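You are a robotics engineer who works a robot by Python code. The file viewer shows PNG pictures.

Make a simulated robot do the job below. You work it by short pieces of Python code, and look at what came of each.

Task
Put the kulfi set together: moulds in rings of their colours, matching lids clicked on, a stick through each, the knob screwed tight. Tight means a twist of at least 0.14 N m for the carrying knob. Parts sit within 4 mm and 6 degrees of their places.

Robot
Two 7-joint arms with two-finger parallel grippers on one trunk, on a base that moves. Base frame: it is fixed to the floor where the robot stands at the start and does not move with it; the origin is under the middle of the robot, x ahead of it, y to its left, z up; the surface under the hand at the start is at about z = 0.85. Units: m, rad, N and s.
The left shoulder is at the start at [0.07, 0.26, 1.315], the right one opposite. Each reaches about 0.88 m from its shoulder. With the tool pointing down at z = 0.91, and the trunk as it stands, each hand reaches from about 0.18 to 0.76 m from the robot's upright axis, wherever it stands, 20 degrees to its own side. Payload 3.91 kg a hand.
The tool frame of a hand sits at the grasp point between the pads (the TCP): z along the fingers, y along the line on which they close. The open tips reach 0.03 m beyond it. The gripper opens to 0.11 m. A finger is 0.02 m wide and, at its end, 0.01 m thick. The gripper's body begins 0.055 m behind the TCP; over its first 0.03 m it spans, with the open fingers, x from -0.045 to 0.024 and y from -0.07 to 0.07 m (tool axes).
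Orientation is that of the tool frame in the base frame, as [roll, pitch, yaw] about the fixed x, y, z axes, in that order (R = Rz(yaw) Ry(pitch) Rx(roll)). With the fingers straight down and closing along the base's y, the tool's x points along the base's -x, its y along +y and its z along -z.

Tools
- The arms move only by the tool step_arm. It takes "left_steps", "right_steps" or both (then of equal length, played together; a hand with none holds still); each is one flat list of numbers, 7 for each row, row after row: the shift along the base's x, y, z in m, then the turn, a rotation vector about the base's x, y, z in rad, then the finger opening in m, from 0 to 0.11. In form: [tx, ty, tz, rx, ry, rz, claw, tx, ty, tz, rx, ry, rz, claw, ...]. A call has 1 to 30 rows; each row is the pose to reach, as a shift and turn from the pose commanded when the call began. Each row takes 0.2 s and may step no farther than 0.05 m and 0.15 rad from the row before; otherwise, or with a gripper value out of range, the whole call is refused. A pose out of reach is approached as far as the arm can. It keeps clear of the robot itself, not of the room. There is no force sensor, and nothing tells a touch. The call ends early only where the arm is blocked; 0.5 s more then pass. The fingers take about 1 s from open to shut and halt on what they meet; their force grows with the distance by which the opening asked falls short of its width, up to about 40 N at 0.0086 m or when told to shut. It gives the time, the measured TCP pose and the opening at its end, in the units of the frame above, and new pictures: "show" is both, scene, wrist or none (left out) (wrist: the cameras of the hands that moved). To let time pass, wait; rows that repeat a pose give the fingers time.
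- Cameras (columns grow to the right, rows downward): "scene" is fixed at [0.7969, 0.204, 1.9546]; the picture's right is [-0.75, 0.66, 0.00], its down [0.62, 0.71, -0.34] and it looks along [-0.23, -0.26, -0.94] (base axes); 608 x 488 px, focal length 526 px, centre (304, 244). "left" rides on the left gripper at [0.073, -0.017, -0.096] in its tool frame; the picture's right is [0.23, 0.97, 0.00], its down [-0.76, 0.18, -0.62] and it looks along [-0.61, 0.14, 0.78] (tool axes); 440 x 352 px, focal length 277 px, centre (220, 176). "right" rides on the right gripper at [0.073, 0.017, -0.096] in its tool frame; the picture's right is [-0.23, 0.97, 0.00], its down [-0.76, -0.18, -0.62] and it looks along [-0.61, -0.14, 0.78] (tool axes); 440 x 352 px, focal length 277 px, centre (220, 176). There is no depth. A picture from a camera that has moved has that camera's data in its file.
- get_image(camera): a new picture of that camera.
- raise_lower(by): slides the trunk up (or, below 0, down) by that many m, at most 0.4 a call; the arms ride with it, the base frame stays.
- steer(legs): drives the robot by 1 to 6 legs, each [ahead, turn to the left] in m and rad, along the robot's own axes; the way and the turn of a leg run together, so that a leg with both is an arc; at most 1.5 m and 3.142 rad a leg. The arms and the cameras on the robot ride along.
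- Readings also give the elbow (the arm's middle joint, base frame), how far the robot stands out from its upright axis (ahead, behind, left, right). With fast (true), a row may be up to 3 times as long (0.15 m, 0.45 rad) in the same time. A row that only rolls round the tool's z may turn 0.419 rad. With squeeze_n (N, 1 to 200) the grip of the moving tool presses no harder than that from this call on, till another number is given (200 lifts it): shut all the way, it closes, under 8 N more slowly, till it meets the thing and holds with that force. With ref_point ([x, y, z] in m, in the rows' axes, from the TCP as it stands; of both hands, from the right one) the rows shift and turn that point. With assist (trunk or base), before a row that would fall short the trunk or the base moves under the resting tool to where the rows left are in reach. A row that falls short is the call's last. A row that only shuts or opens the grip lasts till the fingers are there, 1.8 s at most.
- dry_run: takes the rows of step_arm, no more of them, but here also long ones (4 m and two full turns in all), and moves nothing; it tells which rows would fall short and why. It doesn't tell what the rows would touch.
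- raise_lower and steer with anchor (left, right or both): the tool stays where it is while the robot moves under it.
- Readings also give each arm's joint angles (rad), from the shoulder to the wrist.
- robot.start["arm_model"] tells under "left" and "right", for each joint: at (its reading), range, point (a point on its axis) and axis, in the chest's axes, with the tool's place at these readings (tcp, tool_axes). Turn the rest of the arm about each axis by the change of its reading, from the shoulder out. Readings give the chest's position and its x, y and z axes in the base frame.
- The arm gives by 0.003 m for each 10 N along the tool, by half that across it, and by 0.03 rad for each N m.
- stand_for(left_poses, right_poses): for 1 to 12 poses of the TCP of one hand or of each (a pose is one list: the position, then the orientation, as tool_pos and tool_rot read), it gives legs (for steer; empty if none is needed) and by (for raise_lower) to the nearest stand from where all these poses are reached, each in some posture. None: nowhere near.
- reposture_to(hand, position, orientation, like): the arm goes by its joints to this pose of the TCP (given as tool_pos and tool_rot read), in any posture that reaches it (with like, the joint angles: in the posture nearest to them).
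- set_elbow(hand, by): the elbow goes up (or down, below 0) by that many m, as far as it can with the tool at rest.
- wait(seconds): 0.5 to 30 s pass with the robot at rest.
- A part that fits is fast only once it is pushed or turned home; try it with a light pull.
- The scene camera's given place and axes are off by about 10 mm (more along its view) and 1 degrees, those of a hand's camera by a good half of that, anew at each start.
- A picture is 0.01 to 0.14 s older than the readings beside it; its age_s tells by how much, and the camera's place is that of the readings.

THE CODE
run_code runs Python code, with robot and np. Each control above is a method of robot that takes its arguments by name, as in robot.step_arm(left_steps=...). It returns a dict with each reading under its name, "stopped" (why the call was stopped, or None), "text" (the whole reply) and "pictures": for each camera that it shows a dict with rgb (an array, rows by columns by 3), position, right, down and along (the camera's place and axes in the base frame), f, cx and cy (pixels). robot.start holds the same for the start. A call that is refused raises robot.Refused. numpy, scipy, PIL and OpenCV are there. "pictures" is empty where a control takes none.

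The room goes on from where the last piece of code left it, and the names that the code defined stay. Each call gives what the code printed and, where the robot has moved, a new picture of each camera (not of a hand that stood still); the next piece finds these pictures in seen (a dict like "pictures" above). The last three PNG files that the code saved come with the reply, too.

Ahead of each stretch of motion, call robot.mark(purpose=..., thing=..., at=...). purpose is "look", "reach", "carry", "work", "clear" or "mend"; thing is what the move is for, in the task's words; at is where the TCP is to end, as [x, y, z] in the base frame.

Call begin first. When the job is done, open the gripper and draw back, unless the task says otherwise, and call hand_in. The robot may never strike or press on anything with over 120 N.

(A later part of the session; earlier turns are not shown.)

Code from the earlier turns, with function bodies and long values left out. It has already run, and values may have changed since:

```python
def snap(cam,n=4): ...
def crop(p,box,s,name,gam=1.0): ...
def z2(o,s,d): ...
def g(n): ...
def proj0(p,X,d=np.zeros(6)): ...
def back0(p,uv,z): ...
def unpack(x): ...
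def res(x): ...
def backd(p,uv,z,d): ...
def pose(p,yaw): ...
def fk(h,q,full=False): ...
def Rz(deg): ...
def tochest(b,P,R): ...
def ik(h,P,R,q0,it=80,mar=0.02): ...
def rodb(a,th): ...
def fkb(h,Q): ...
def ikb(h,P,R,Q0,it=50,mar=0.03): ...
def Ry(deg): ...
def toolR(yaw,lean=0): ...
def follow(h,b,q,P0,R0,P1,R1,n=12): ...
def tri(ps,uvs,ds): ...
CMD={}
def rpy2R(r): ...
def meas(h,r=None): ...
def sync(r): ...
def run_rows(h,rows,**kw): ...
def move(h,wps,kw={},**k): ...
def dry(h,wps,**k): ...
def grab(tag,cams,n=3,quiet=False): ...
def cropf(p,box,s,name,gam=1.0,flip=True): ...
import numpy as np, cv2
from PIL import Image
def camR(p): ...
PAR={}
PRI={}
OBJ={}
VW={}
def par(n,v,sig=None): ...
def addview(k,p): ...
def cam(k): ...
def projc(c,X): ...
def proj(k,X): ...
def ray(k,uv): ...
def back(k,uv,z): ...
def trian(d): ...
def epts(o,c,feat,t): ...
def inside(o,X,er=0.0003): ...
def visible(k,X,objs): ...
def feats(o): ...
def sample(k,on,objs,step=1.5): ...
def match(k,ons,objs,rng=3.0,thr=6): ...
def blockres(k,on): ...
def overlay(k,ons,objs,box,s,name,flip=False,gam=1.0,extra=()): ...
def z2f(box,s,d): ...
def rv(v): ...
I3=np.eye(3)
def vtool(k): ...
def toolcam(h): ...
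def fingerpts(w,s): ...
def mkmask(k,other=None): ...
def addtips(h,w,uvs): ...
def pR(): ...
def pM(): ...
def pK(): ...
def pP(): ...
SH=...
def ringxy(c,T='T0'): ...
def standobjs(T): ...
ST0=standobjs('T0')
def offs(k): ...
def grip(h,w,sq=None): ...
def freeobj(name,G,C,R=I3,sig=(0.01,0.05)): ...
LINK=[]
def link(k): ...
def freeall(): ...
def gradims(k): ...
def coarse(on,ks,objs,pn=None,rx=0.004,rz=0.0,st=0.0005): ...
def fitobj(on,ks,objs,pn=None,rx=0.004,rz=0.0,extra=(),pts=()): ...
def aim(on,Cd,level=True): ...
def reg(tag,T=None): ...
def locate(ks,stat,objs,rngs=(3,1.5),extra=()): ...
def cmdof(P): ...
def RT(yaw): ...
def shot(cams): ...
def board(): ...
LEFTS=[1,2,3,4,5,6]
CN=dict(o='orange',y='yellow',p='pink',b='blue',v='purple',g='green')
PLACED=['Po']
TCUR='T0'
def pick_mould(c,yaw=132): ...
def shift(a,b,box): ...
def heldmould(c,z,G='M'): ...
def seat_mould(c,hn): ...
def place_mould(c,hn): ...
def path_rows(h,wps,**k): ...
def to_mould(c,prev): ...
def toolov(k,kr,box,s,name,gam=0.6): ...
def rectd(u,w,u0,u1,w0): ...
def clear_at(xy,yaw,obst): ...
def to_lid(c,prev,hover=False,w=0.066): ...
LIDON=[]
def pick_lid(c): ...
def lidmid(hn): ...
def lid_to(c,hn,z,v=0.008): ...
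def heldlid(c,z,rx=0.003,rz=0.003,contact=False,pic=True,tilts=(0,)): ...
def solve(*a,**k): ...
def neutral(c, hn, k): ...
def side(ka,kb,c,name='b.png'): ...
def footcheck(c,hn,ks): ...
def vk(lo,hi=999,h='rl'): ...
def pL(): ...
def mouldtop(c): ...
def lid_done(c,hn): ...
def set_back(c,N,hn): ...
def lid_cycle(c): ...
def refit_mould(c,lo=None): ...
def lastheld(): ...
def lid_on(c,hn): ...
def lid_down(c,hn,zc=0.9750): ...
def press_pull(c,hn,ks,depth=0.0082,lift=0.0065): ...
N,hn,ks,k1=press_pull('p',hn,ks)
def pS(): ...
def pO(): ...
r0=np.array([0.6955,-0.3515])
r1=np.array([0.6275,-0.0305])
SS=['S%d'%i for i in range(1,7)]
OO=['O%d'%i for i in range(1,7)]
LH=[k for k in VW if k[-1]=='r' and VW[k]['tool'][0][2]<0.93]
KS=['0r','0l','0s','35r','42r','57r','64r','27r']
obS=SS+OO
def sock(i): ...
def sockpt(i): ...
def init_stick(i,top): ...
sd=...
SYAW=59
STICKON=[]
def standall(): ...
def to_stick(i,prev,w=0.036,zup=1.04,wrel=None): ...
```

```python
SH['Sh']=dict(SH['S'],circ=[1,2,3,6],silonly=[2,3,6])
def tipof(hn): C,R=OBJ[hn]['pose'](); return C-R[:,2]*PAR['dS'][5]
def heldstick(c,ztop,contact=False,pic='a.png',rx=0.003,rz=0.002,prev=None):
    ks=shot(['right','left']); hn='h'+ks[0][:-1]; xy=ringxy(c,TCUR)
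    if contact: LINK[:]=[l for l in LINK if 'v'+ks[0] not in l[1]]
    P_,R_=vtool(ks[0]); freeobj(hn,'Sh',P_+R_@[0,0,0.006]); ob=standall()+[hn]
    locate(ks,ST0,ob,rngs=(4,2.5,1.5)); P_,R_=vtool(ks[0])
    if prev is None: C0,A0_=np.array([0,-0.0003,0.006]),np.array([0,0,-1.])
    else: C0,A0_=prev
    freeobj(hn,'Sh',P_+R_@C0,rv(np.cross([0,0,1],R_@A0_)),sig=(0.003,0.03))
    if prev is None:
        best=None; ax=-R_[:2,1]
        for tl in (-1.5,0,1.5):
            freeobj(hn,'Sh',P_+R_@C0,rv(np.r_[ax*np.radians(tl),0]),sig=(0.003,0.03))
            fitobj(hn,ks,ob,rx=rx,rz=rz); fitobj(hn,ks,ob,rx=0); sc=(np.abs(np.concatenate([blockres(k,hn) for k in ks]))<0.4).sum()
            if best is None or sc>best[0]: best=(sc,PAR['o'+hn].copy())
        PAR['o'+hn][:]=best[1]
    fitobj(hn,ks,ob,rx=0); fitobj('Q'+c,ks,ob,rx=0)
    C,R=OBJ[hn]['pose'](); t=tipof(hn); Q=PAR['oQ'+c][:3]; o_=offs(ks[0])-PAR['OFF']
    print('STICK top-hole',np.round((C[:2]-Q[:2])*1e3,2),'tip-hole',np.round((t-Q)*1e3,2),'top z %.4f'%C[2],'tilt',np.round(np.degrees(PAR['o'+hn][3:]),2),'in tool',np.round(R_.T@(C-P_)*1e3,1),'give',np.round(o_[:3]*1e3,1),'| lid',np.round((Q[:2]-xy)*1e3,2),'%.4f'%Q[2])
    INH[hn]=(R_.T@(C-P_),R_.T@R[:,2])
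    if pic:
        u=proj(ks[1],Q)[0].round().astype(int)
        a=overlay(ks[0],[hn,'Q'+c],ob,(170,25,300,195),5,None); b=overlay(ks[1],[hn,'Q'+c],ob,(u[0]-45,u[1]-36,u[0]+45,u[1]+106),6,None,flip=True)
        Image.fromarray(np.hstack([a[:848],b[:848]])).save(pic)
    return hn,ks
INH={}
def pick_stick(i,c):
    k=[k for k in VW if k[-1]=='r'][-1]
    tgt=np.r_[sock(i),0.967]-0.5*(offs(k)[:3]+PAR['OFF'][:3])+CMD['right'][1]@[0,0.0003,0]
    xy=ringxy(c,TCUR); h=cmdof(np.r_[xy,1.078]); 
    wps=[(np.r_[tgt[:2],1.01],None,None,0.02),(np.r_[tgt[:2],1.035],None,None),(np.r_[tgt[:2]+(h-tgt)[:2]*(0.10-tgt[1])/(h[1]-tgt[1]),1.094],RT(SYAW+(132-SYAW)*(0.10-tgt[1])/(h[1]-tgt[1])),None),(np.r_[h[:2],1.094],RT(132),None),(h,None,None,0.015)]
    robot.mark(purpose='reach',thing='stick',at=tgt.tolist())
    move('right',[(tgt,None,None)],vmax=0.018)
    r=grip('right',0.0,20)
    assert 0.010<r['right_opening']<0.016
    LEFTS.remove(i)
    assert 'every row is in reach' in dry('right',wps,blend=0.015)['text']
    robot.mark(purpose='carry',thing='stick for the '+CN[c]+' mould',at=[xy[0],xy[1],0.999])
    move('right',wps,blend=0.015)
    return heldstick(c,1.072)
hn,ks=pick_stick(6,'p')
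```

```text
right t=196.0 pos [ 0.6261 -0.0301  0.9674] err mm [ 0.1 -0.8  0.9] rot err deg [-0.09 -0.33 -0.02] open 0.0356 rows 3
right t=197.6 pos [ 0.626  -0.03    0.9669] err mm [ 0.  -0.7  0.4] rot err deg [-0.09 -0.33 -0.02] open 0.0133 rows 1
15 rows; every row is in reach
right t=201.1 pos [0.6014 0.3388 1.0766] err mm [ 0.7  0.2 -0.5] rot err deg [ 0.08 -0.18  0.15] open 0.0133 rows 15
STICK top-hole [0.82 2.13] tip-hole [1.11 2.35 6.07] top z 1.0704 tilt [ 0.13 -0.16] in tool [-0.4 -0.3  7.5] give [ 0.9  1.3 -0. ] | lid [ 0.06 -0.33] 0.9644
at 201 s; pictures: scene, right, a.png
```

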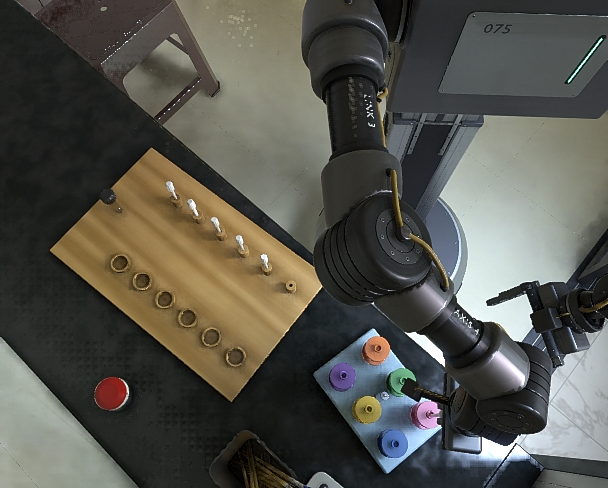

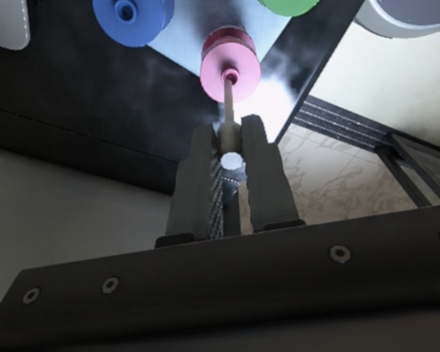

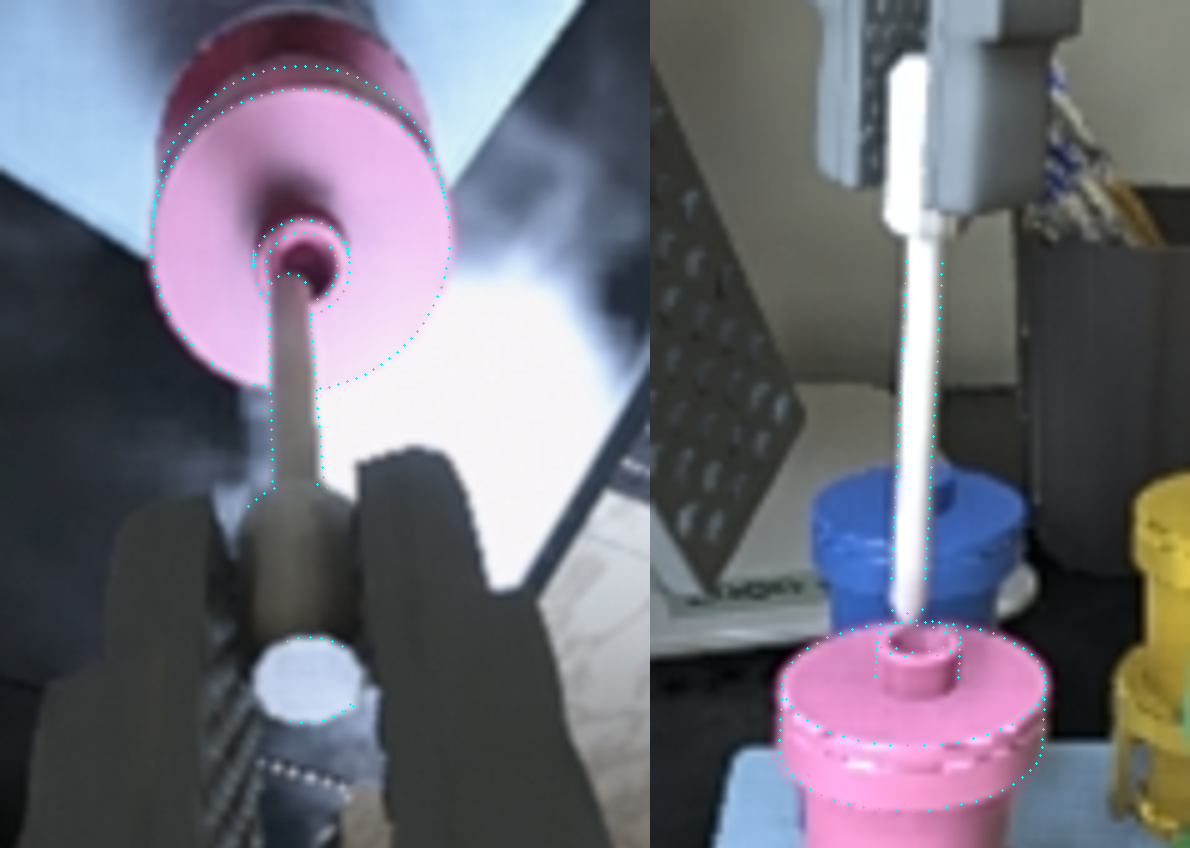

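```python
def stick_down(c,hn):
    C,R=OBJ[hn]['pose'](); t=tipof(hn); Q=PAR['oQ'+c][:3]; o_=(offs(hn[1:]+'r')-PAR['OFF'])[:2]
    tl=np.linalg.norm(PAR['o'+hn][3:]); Rc=R.T if tl>0.005 else I3
    Pc,Rc_=CMD['right']; Pt=Pc+PAR['OFF'][:3]
    want=np.r_[Q[:2]-0.6*(np.array([-0.0001,0.0005])-o_),Q[2]+0.001]
    P1=Pc+(want-t)+(Rc-I3)@(Pt-t)
    robot.mark(purpose='carry',thing='stick for the '+CN[c]+' mould',at=[Q[0],Q[1],0.999])
    move('right',[(np.r_[P1[:2],0.5*(P1[2]+Pc[2])],Rc@Rc_,None),(P1,None,None)],vmax=0.004,blend=0.001)
    return heldstick(c,0,prev=INH[hn])
hn,ks=stick_down('p',hn)
```

```text
right t=201.8 pos [0.6001 0.3369 1.0745] err mm [-0.1  0.2  2.5] rot err deg [ 0.08 -0.18  0.04] open 0.0133 rows 2
STICK top-hole [-0.34 -0.39] tip-hole [-0.04 -0.23  1.4 ] top z 1.0658 tilt [ 0.09 -0.17] in tool [-0.1 -0.2  7.1] give [ 0.1  0.9 -0. ] | lid [ 0.09 -0.36] 0.9644
at 202 s; pictures: scene, right, a.png
```

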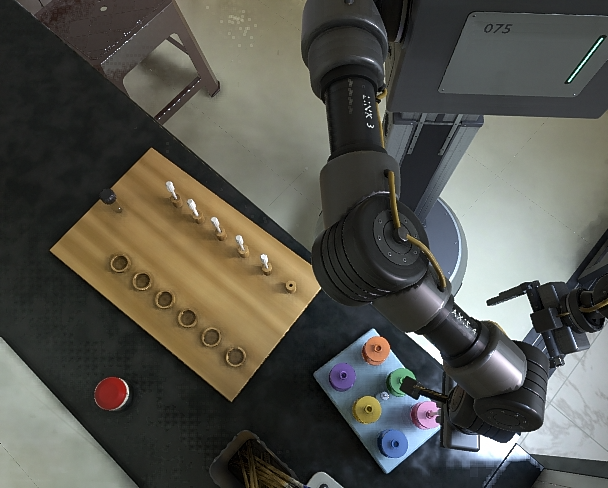

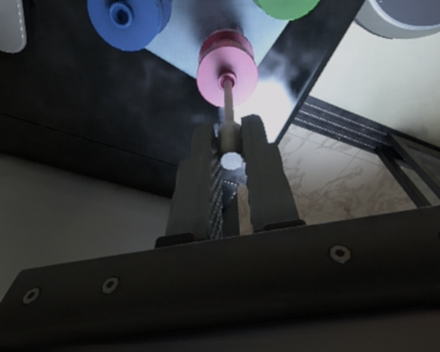

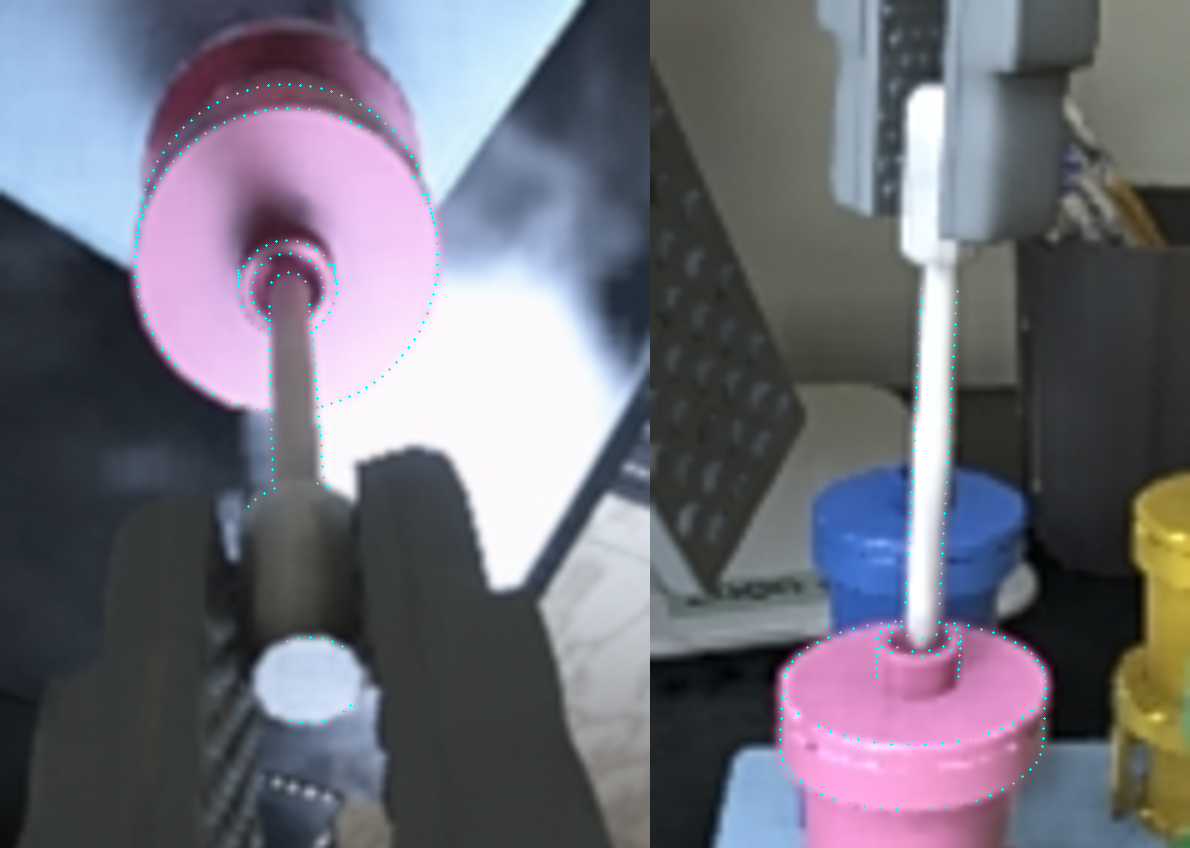

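```python
C,R=OBJ[hn]['pose'](); p=CMD['right'][0]; dxy=PAR['oQp'][:2]-0.5*(C+tipof(hn))[:2]
robot.mark(purpose='work',thing='stick through the pink lid',at=(p+np.r_[dxy,0.9925-C[2]]).tolist())
move('right',[(p+np.r_[dxy*0.8,-0.02],None,None)],vmax=0.006)
hn,ks=heldstick('p',0,prev=INH[hn],contact=True,pic='b.png')
C,R=OBJ[hn]['pose'](); o_=offs(ks[0])-PAR['OFF']; assert abs(o_[2])<0.0012 and INH[hn][0][2]>0.0055
p=CMD['right'][0]
move('right',[(p+[0,0,0.998-C[2]],None,None,0.016),(p+[0,0,0.9922-C[2]],None,None,0.004)],blend=0.001)
hn,ks=heldstick('p',0,prev=INH[hn],contact=True)
```

```text
right t=203.0 pos [0.6009 0.3374 1.0528] err mm [0.5 0.5 0.8] rot err deg [ 0.08 -0.18  0.04] open 0.0133 rows 4
STICK top-hole [ 0.11 -0.19] tip-hole [  0.07   0.57 -17.42] top z 1.0471 tilt [0.44 0.02] in tool [ 0.3 -0.2  6.6] give [0.2 1.2 0.7] | lid [ 0.08 -0.23] 0.9645
right t=204.4 pos [0.5993 0.3375 0.9996] err mm [-1.1  0.6  2.4] rot err deg [ 0.12 -0.22  0.04] open 0.0133 rows 5
STICK top-hole [-0.21 -1.55] tip-hole [  0.99  -1.92 -69.14] top z 0.9950 tilt [-0.22 -0.68] in tool [1.4 0.  5. ] give [-1.1  0.8  1.9] | lid [-0.3  -0.31] 0.9641
at 204 s; pictures: scene, right, b.png, a.png
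```

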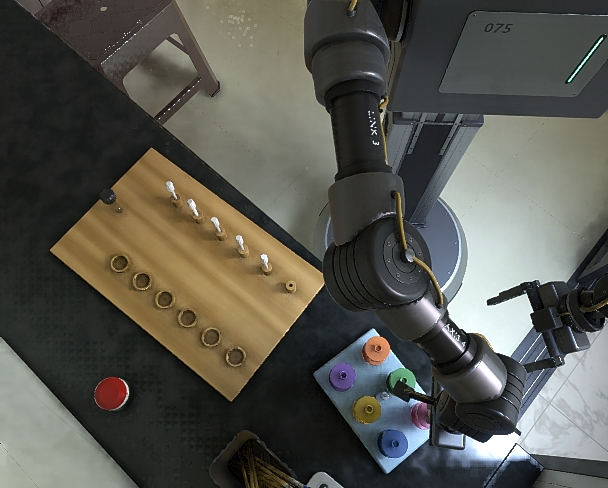

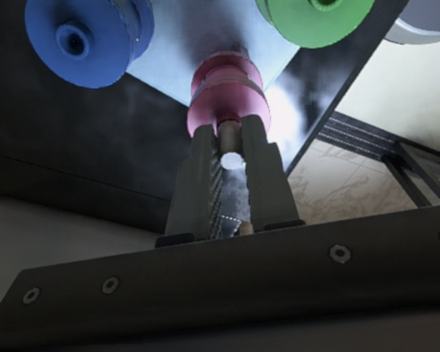

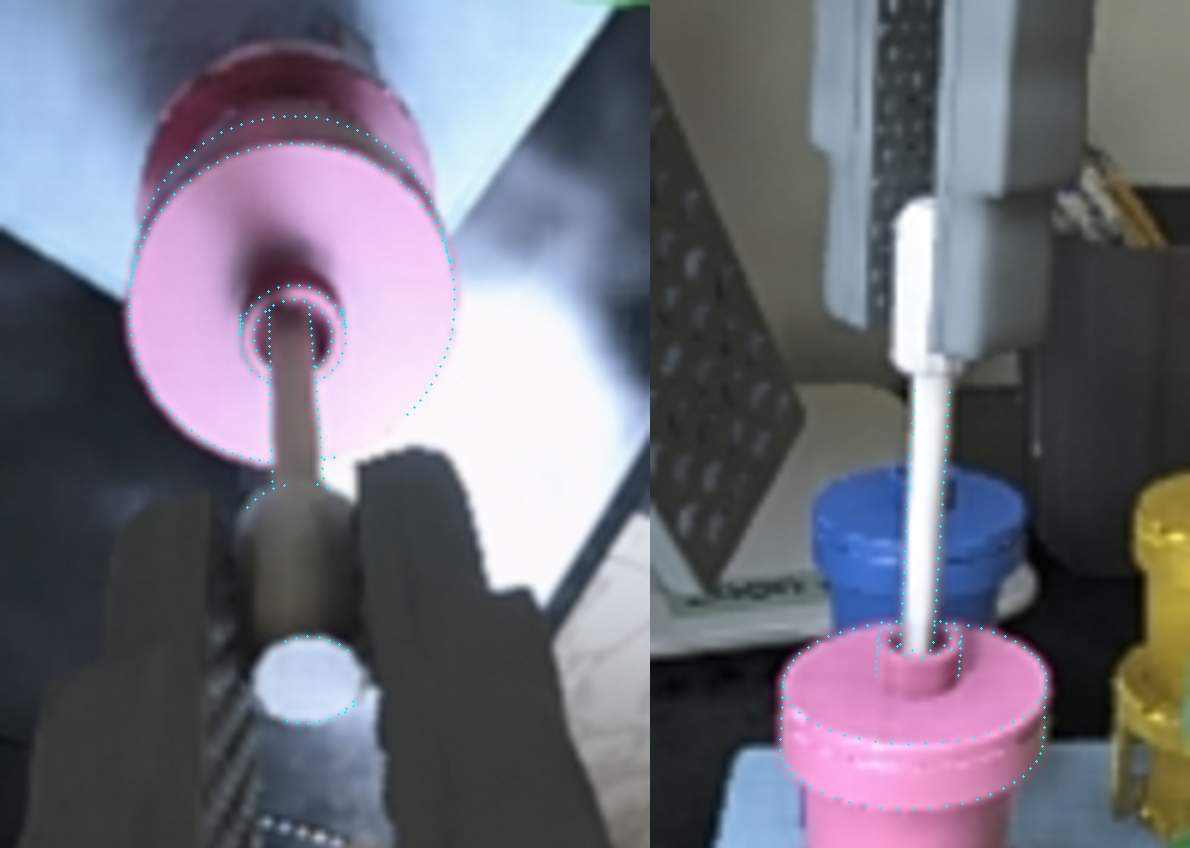

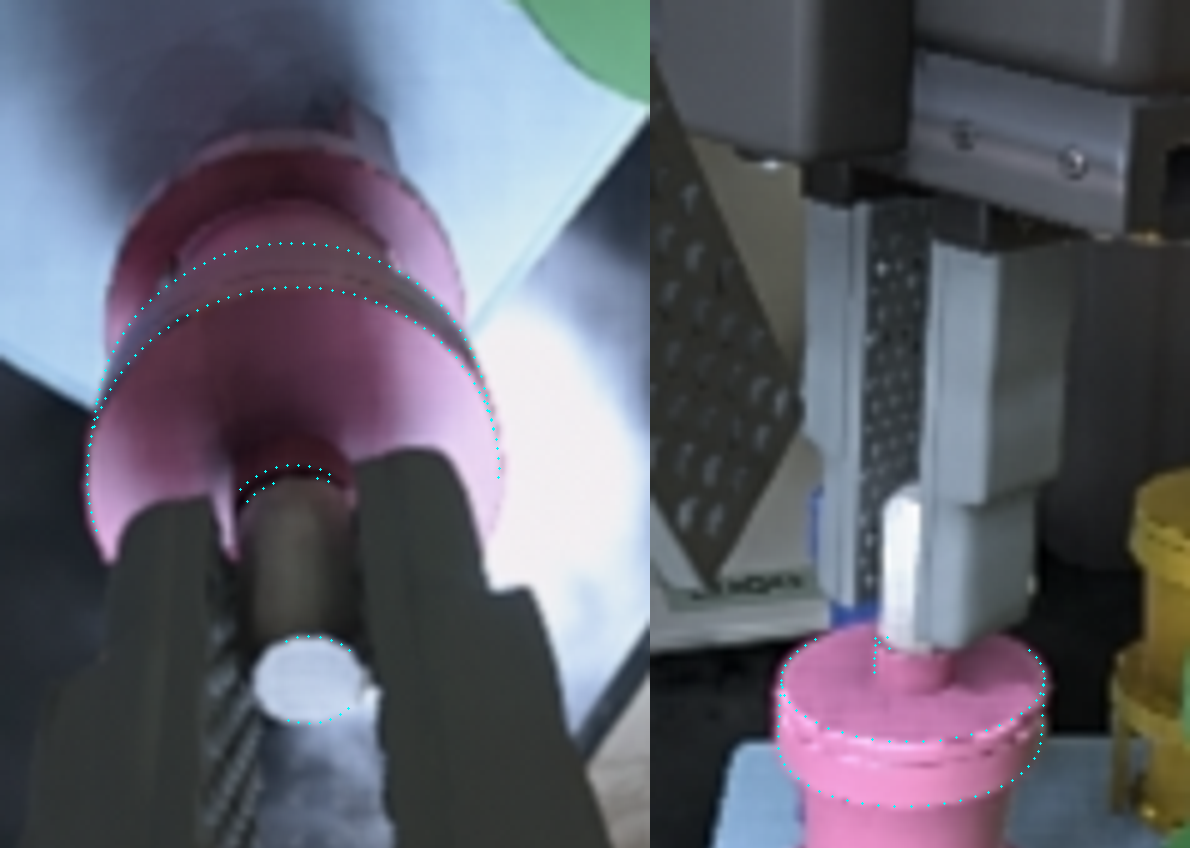

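```python
INH[hn]=(np.array([-0.0003,-0.00025,0.0073]),np.array([0,0,-1.]))
def toolpose_only(contact=True):
    ks=shot(['right','left'])
    if contact: LINK[:]=[l for l in LINK if 'v'+ks[0] not in l[1]]
    ob=standall(); locate(ks,ST0+LIDON,ob,rngs=(4,2.5,1.5)); P_,R_=vtool(ks[0]); o_=offs(ks[0])-PAR['OFF']
    print('tool',P_,'give',np.round(o_[:3]*1e3,1)); return ks,P_,o_
p=CMD['right'][0]; N=p+np.r_[0,0,0.0017]
robot.mark(purpose='work',thing='stick in the pink lid (press home)',at=N.tolist())
k0=ks
move('right',[(N-[0,0,0.0075],None,None)],vmax=0.003,kw=dict(squeeze_n=40))
k1,P1,o1=toolpose_only()
robot.mark(purpose='work',thing='stick in the pink lid (light pull)',at=(N+[0,0,0.0065]).tolist())
move('right',[(N+[0,0,0.0065],None,None)],vmax=0.005)
k2,P2,o2=toolpose_only()
u=proj(k2[1],np.r_[ringxy('p'),0.935])[0].round().astype(int); box=(u[0]-35,max(u[1]-65,0),u[0]+35,u[1]+65)
Image.fromarray(np.hstack([overlay(k[1],[],[],box,7,None,flip=True) for k in (k0,k1,k2)])).save('a.png')
Image.fromarray(np.hstack([overlay(k[0],[],[],(195,90,265,185),7,None,gam=0.7) for k in (k0,k1,k2)])).save('b.png')
```

```text
right t=205.3 pos [0.5997 0.3376 0.9994] err mm [-0.7  0.7  8. ] rot err deg [ 0.33 -0.11 -0.02] open 0.0128 rows 2
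tool [0.6004 0.3375 0.9995] give [-0.5  0.9  7.3]
right t=206.3 pos [0.6001 0.3377 1.0065] err mm [-0.3  0.8  1.1] rot err deg [ 0.   -0.17 -0.02] open 0.0128 rows 3
tool [0.6011 0.3374 1.0068] give [0.2 0.9 0.5]
at 206 s; pictures: scene, right, a.png, b.png
```

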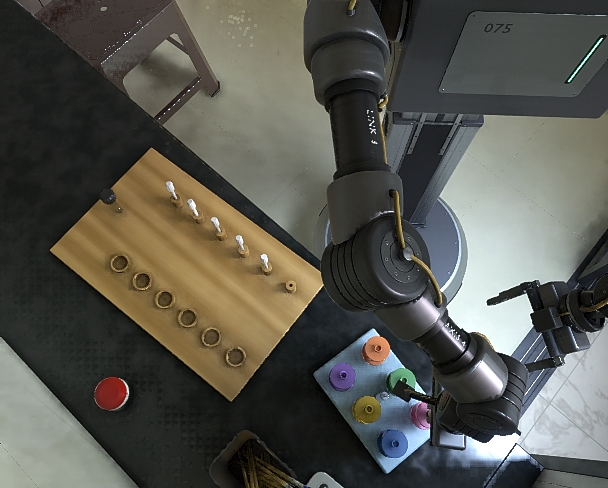

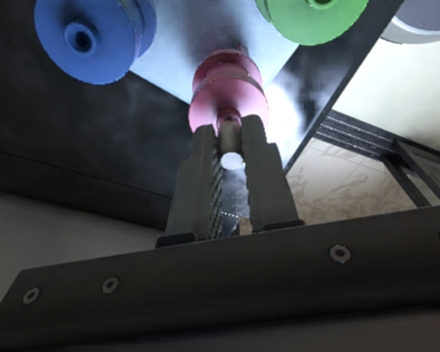

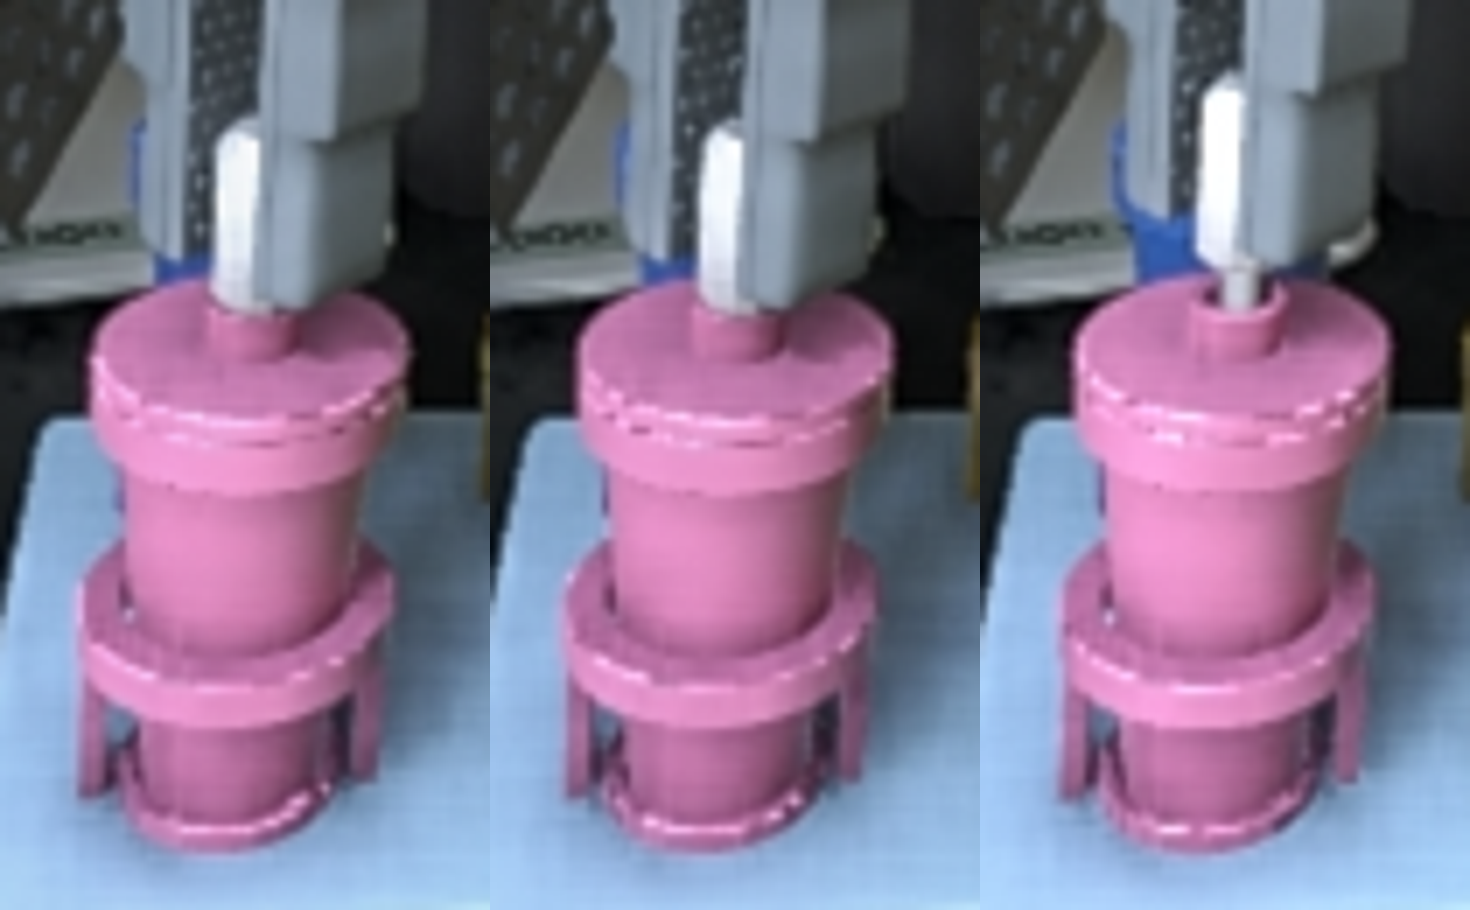

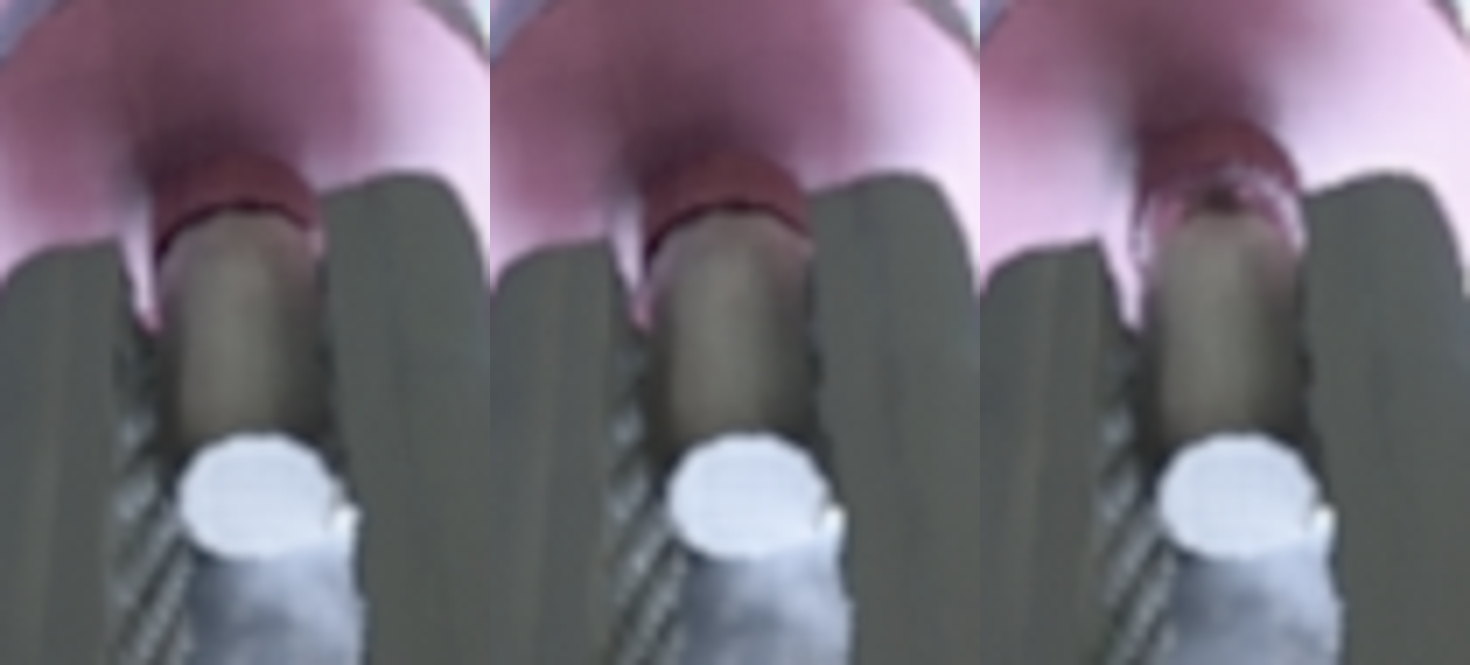

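```python
robot.mark(purpose='work',thing='stick through the pink lid',at=N.tolist())
move('right',[(N-[0,0,0.001],None,None)],vmax=0.004)
def stick_done(c): freeobj('U'+c,'S',np.r_[PAR['oQ'+c][:2],0.9928],sig=(0.002,0.04)); STICKON.append('U'+c)
stick_done('p')
ks=to_stick(5,'stick in the pink mould',zup=1.045)
```

```text
right t=207.0 pos [0.5992 0.3378 0.9993] err mm [-1.2  0.9  1.4] rot err deg [ 0.09 -0.1  -0.02] open 0.0128 rows 2
right t=207.8 pos [0.6    0.3371 0.999 ] err mm [-0.4  0.2  1.1] rot err deg [ 0.09 -0.1  -0.02] open 0.0356 rows 1
right t=211.1 pos [ 0.6398 -0.0949  1.0029] err mm [-0.2 -1.1  0.9] rot err deg [-0.05 -0.16  0.21] open 0.0356 rows 14
stick 5 [ 0.6437 -0.095   0.9602] moved [1.0327 0.5006 0.7663] offs [ 0.0012  0.0001  0.0007  0.0006 -0.003   0.0035]
at 211 s; pictures: scene, right, a.png, b.png
```

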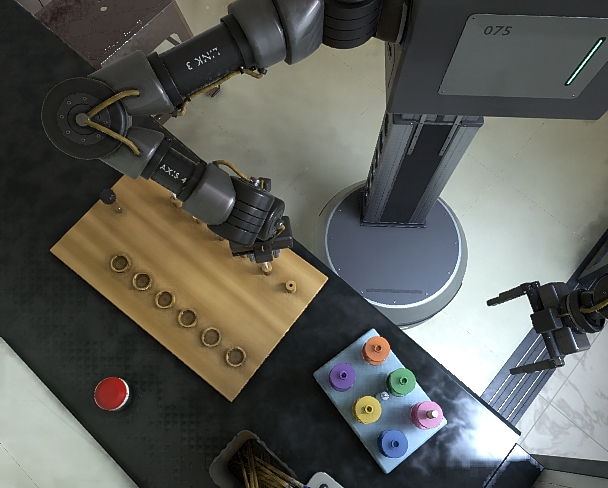

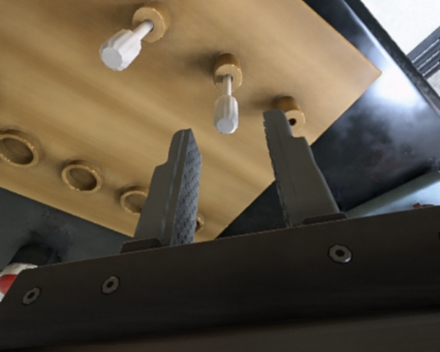

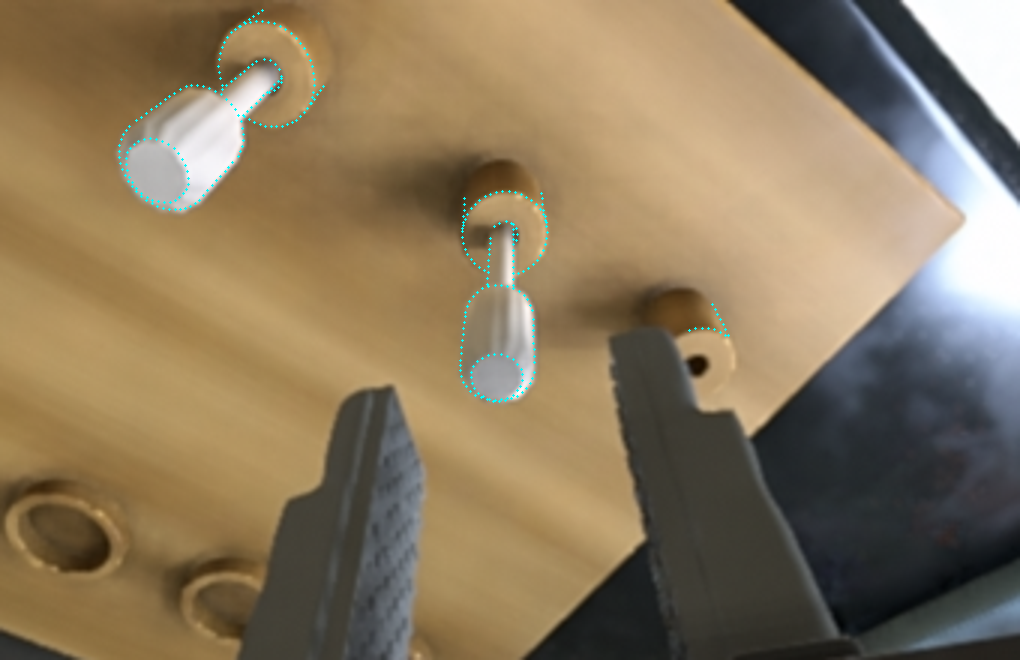

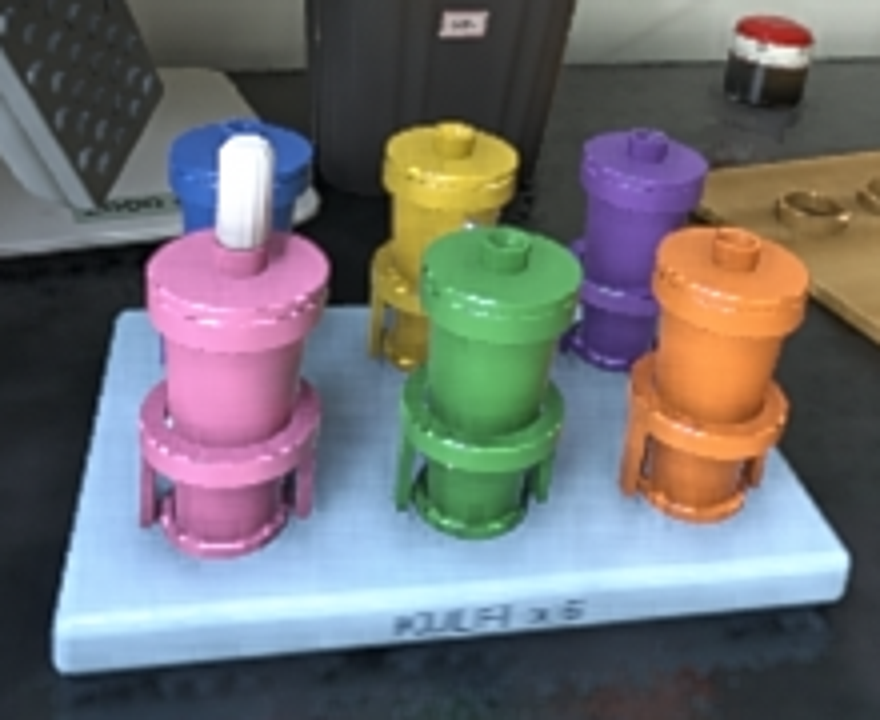

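```python
hn,ks=pick_stick(5,'b'); h0=hn
assert np.linalg.norm((tipof(hn)-PAR['oQb'][:3])[:2])<0.005
hn,ks=stick_down('b',hn)
```

```text
right t=212.1 pos [ 0.6393 -0.0964  0.9672] err mm [-0.1 -2.5  1. ] rot err deg [-0.02 -0.11  0.33] open 0.0356 rows 3
right t=214.0 pos [ 0.6392 -0.0961  0.967 ] err mm [-0.2 -2.2  0.8] rot err deg [-0.1  -0.13 -0.19] open 0.0130 rows 1
16 rows; every row is in reach
right t=217.7 pos [0.6852 0.3316 1.0794] err mm [ 0.5 -1.6  2.3] rot err deg [ 0.17 -0.1  -0.14] open 0.0130 rows 16
STICK top-hole [1.08 0.15] tip-hole [1.1  0.61 8.87] top z 1.0732 tilt [ 0.26 -0.01] in tool [ 0.5 -0.3  5.2] give [0.5 0.  0.4] | lid [ 0.01 -0.28] 0.9644
right t=218.8 pos [0.6846 0.3321 1.0711] err mm [ 0.7 -0.2  1.9] rot err deg [ 0.17 -0.1  -0.14] open 0.0130 rows 3
STICK top-hole [0.16 0.55] tip-hole [0.31 0.89 0.64] top z 1.0650 tilt [ 0.2  -0.09] in tool [ 0.4 -0.3  5.4] give [0.4 1.1 0.3] | lid [ 0.04 -0.38] 0.9644
at 219 s; pictures: scene, right, a.png
```

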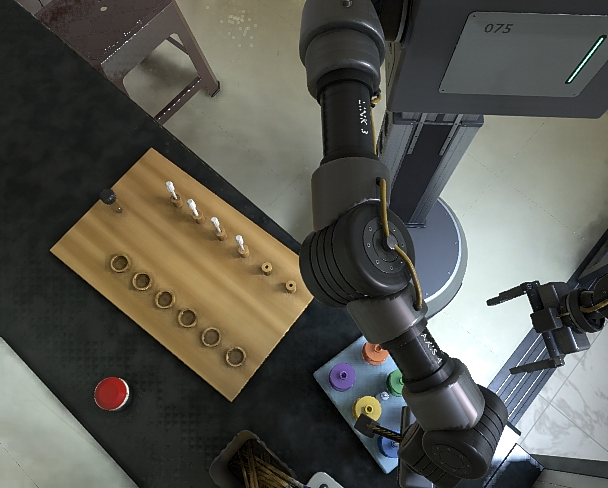

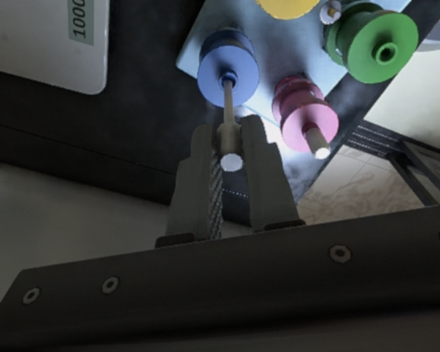

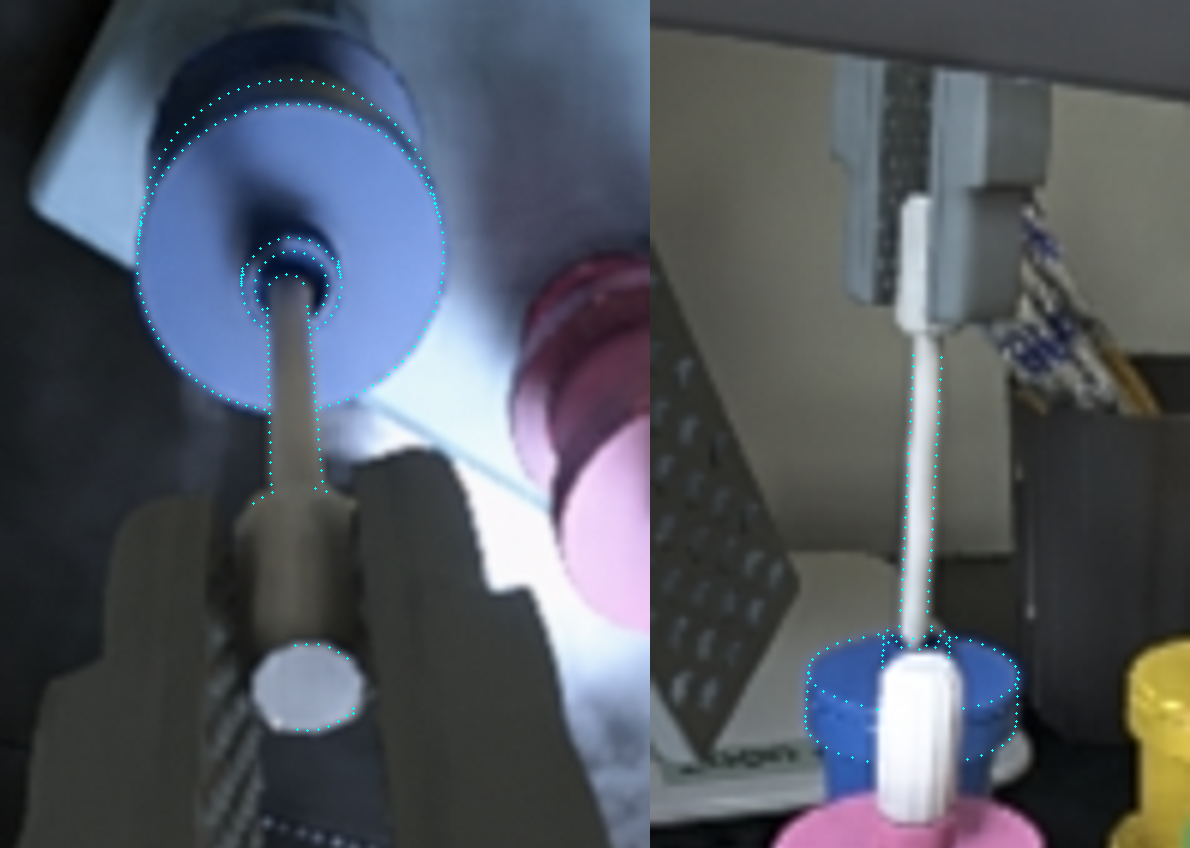

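```python
def stick_in(c,hn):
    C,R=OBJ[hn]['pose'](); p=CMD['right'][0]; t=tipof(hn); dxy=0.8*(PAR['oQ'+c][:2]-(0.3*C+0.7*t)[:2]); assert np.linalg.norm(dxy)<0.0015
    zend=0.9975-PAR['OFF'][2]; kb=[hn[1:]+'r',hn[1:]+'l']
    robot.mark(purpose='work',thing='stick through the '+CN[c]+' lid',at=[*(p[:2]+dxy),zend])
    move('right',[(p+np.r_[dxy,-0.002],None,None,0.003),(p+np.r_[dxy,-0.012],None,None,0.005),(np.r_[p[:2]+dxy,zend+0.006],None,None,0.016),(np.r_[p[:2]+dxy,zend],None,None,0.004)],blend=0.001)
    ks,P_,o_=toolpose_only()
    u=proj(ks[1],np.r_[ringxy(c),0.965])[0].round().astype(int)
    Image.fromarray(np.hstack([overlay(k,[],[],(195,90,265,185),5,None,gam=0.7) for k in (kb[0],ks[0])]+[overlay(ks[1],[],[],(u[0]-35,u[1]-50,u[0]+35,u[1]+45),5,None,flip=True)])).save('c.png')
    sh=shift(kb[0],ks[0],(221,150,243,174)); print('slip of the stick top in the grip (px)',sh)
    assert P_[2]<1.0015 and o_[2]>0.0003 and np.abs(sh[0]).max()<2
    stick_done(c)
stick_in('b',hn)
ks=to_stick(4,'stick in the blue mould',zup=1.045)
```

```text
right t=221.0 pos [0.683  0.3319 0.9983] err mm [-0.7  0.3  1.7] rot err deg [ 0.17 -0.1  -0.14] open 0.0130 rows 9
tool [0.6842 0.3322 0.9986] give [-0.1  0.9  1.1]
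slip of the stick top in the grip (px) (array([-0.  ,  0.02], dtype=float32), 0.998)
right t=221.7 pos [0.6831 0.3309 0.9983] err mm [-0.6 -0.7  1.7] rot err deg [ 0.08 -0.18 -0.14] open 0.0359 rows 1
right t=225.2 pos [ 0.6532 -0.1584  1.0025] err mm [-0.6  0.   0.5] rot err deg [ 0.07 -0.29 -0.02] open 0.0359 rows 15
stick 4 [ 0.6574 -0.1595  0.9603] moved [ 0.8854  0.9212 -0.969 ] offs [ 0.0007  0.0003  0.0004 -0.0002 -0.0028  0.0011]
at 225 s; pictures: scene, right, c.png, a.png, b.png
```

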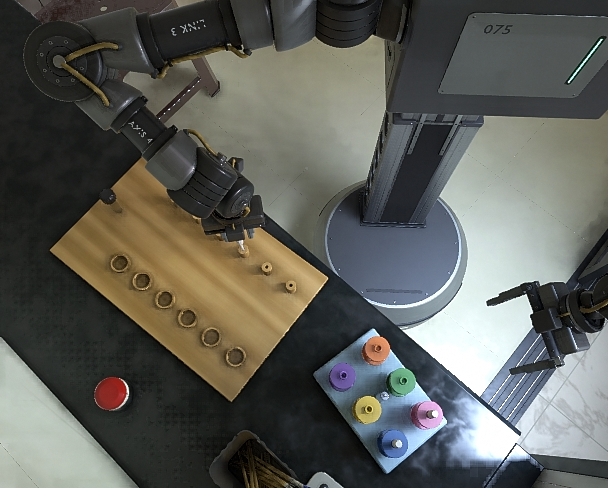

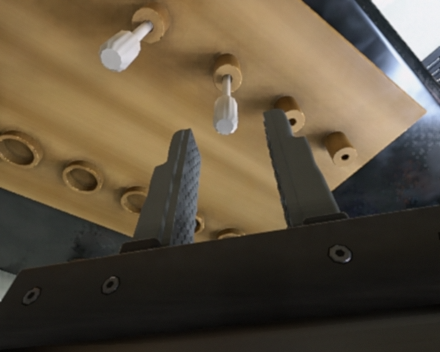

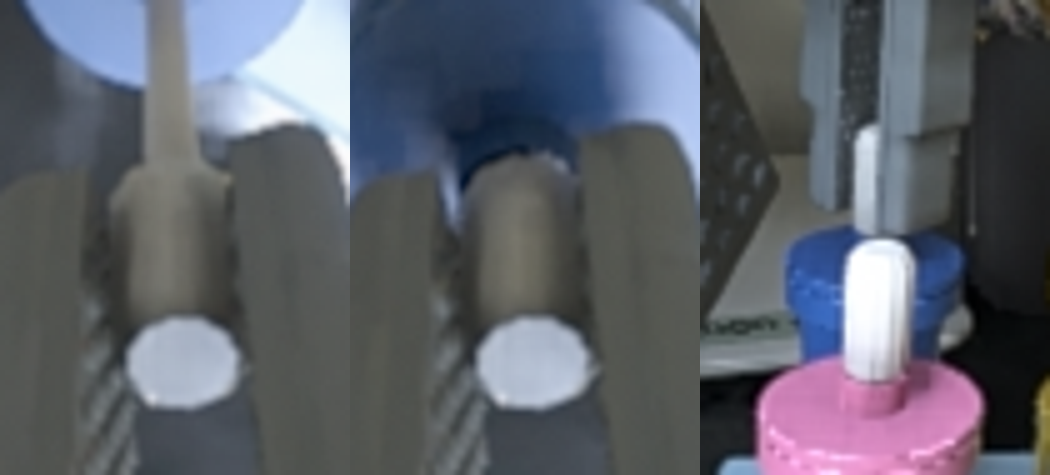

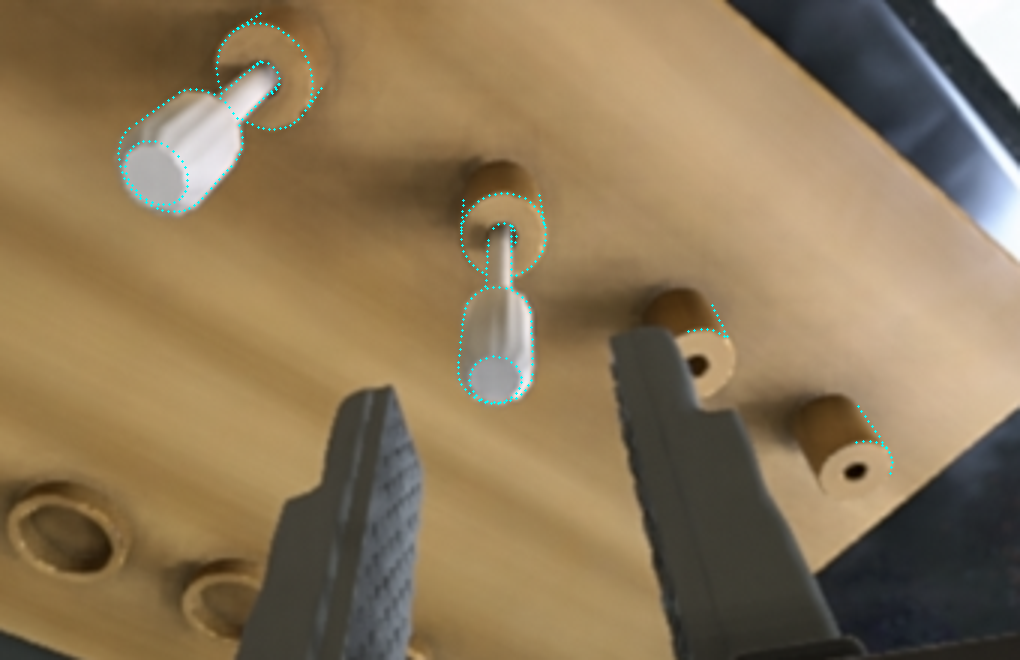

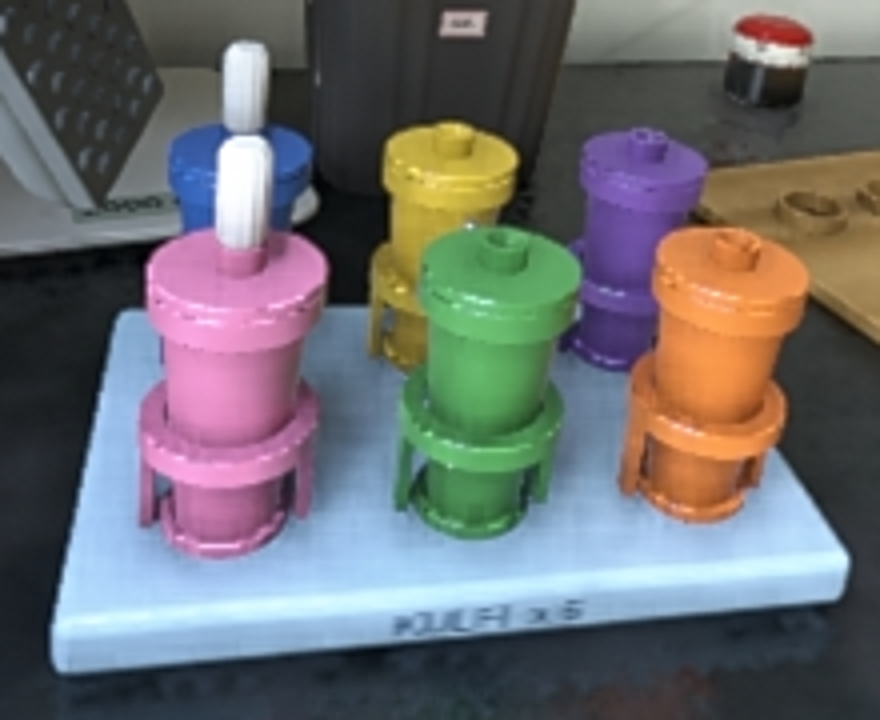

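```python
def stick_cycle(i,c):
    hn,ks=pick_stick(i,c)
    assert np.linalg.norm((tipof(hn)-PAR['oQ'+c][:3])[:2])<0.005 and np.linalg.norm(PAR['o'+hn][3:])<0.04
    hn,ks=stick_down(c,hn); Image.open('a.png').save('d.png')
    stick_in(c,hn)
stick_cycle(4,'y')
ks=to_stick(3,'stick in the yellow mould',zup=1.045)
```

```text
right t=226.1 pos [ 0.6531 -0.1599  0.9679] err mm [-0.3 -1.3  1.5] rot err deg [-0.09 -0.33 -0.02] open 0.0359 rows 3
right t=227.7 pos [ 0.6534 -0.1595  0.9679] err mm [-0.  -0.9  1.5] rot err deg [-0.1  -0.13 -0.13] open 0.0127 rows 1
15 rows; every row is in reach
right t=231.3 pos [0.6803 0.2579 1.0787] err mm [ 0.5 -0.4  1.6] rot err deg [-0.01 -0.33 -0.25] open 0.0127 rows 15
STICK top-hole [-0.81  0.67] tip-hole [-0.49  0.84  7.55] top z 1.0721 tilt [ 0.1  -0.18] in tool [-0.  -0.1  6.1] give [-0.2  0.5  0.2] | lid [ 0.73 -0.12] 0.9646
right t=232.1 pos [0.6787 0.2579 1.0717] err mm [-1.6  0.5  1.1] rot err deg [-0.01 -0.33 -0.25] open 0.0127 rows 2
STICK top-hole [-0.36 -0.56] tip-hole [-0.17 -0.36  1.5 ] top z 1.0662 tilt [ 0.11 -0.11] in tool [ 0.4 -0.   5.4] give [-0.2  0.4  0.2] | lid [ 0.92 -0.14] 0.9647
right t=234.3 pos [0.6806 0.258  0.9999] err mm [0.1 0.3 3.3] rot err deg [ 0.09 -0.1   0.15] open 0.0127 rows 9
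tool [0.6808 0.2584 0.9991] give [-0.2  1.1  1.6]
slip of the stick top in the grip (px) (array([-0.25, -0.01], dtype=float32), 0.812)
right t=235.1 pos [0.6817 0.2576 0.9978] err mm [ 1.2 -0.1  1.2] rot err deg [ 0.09 -0.1   0.15] open 0.0359 rows 1
right t=238.6 pos [ 0.6673 -0.2236  1.0026] err mm [-0.3 -0.6  0.6] rot err deg [-0.11  0.3  -0.02] open 0.0359 rows 15
stick 3 [ 0.6702 -0.224   0.9605] moved [-0.0624  0.8203 -0.0149] offs [ 0.0012 -0.0001  0.0005 -0.0015  0.0023  0.0015]
at 239 s; pictures: scene, right, c.png, a.png, b.png
```

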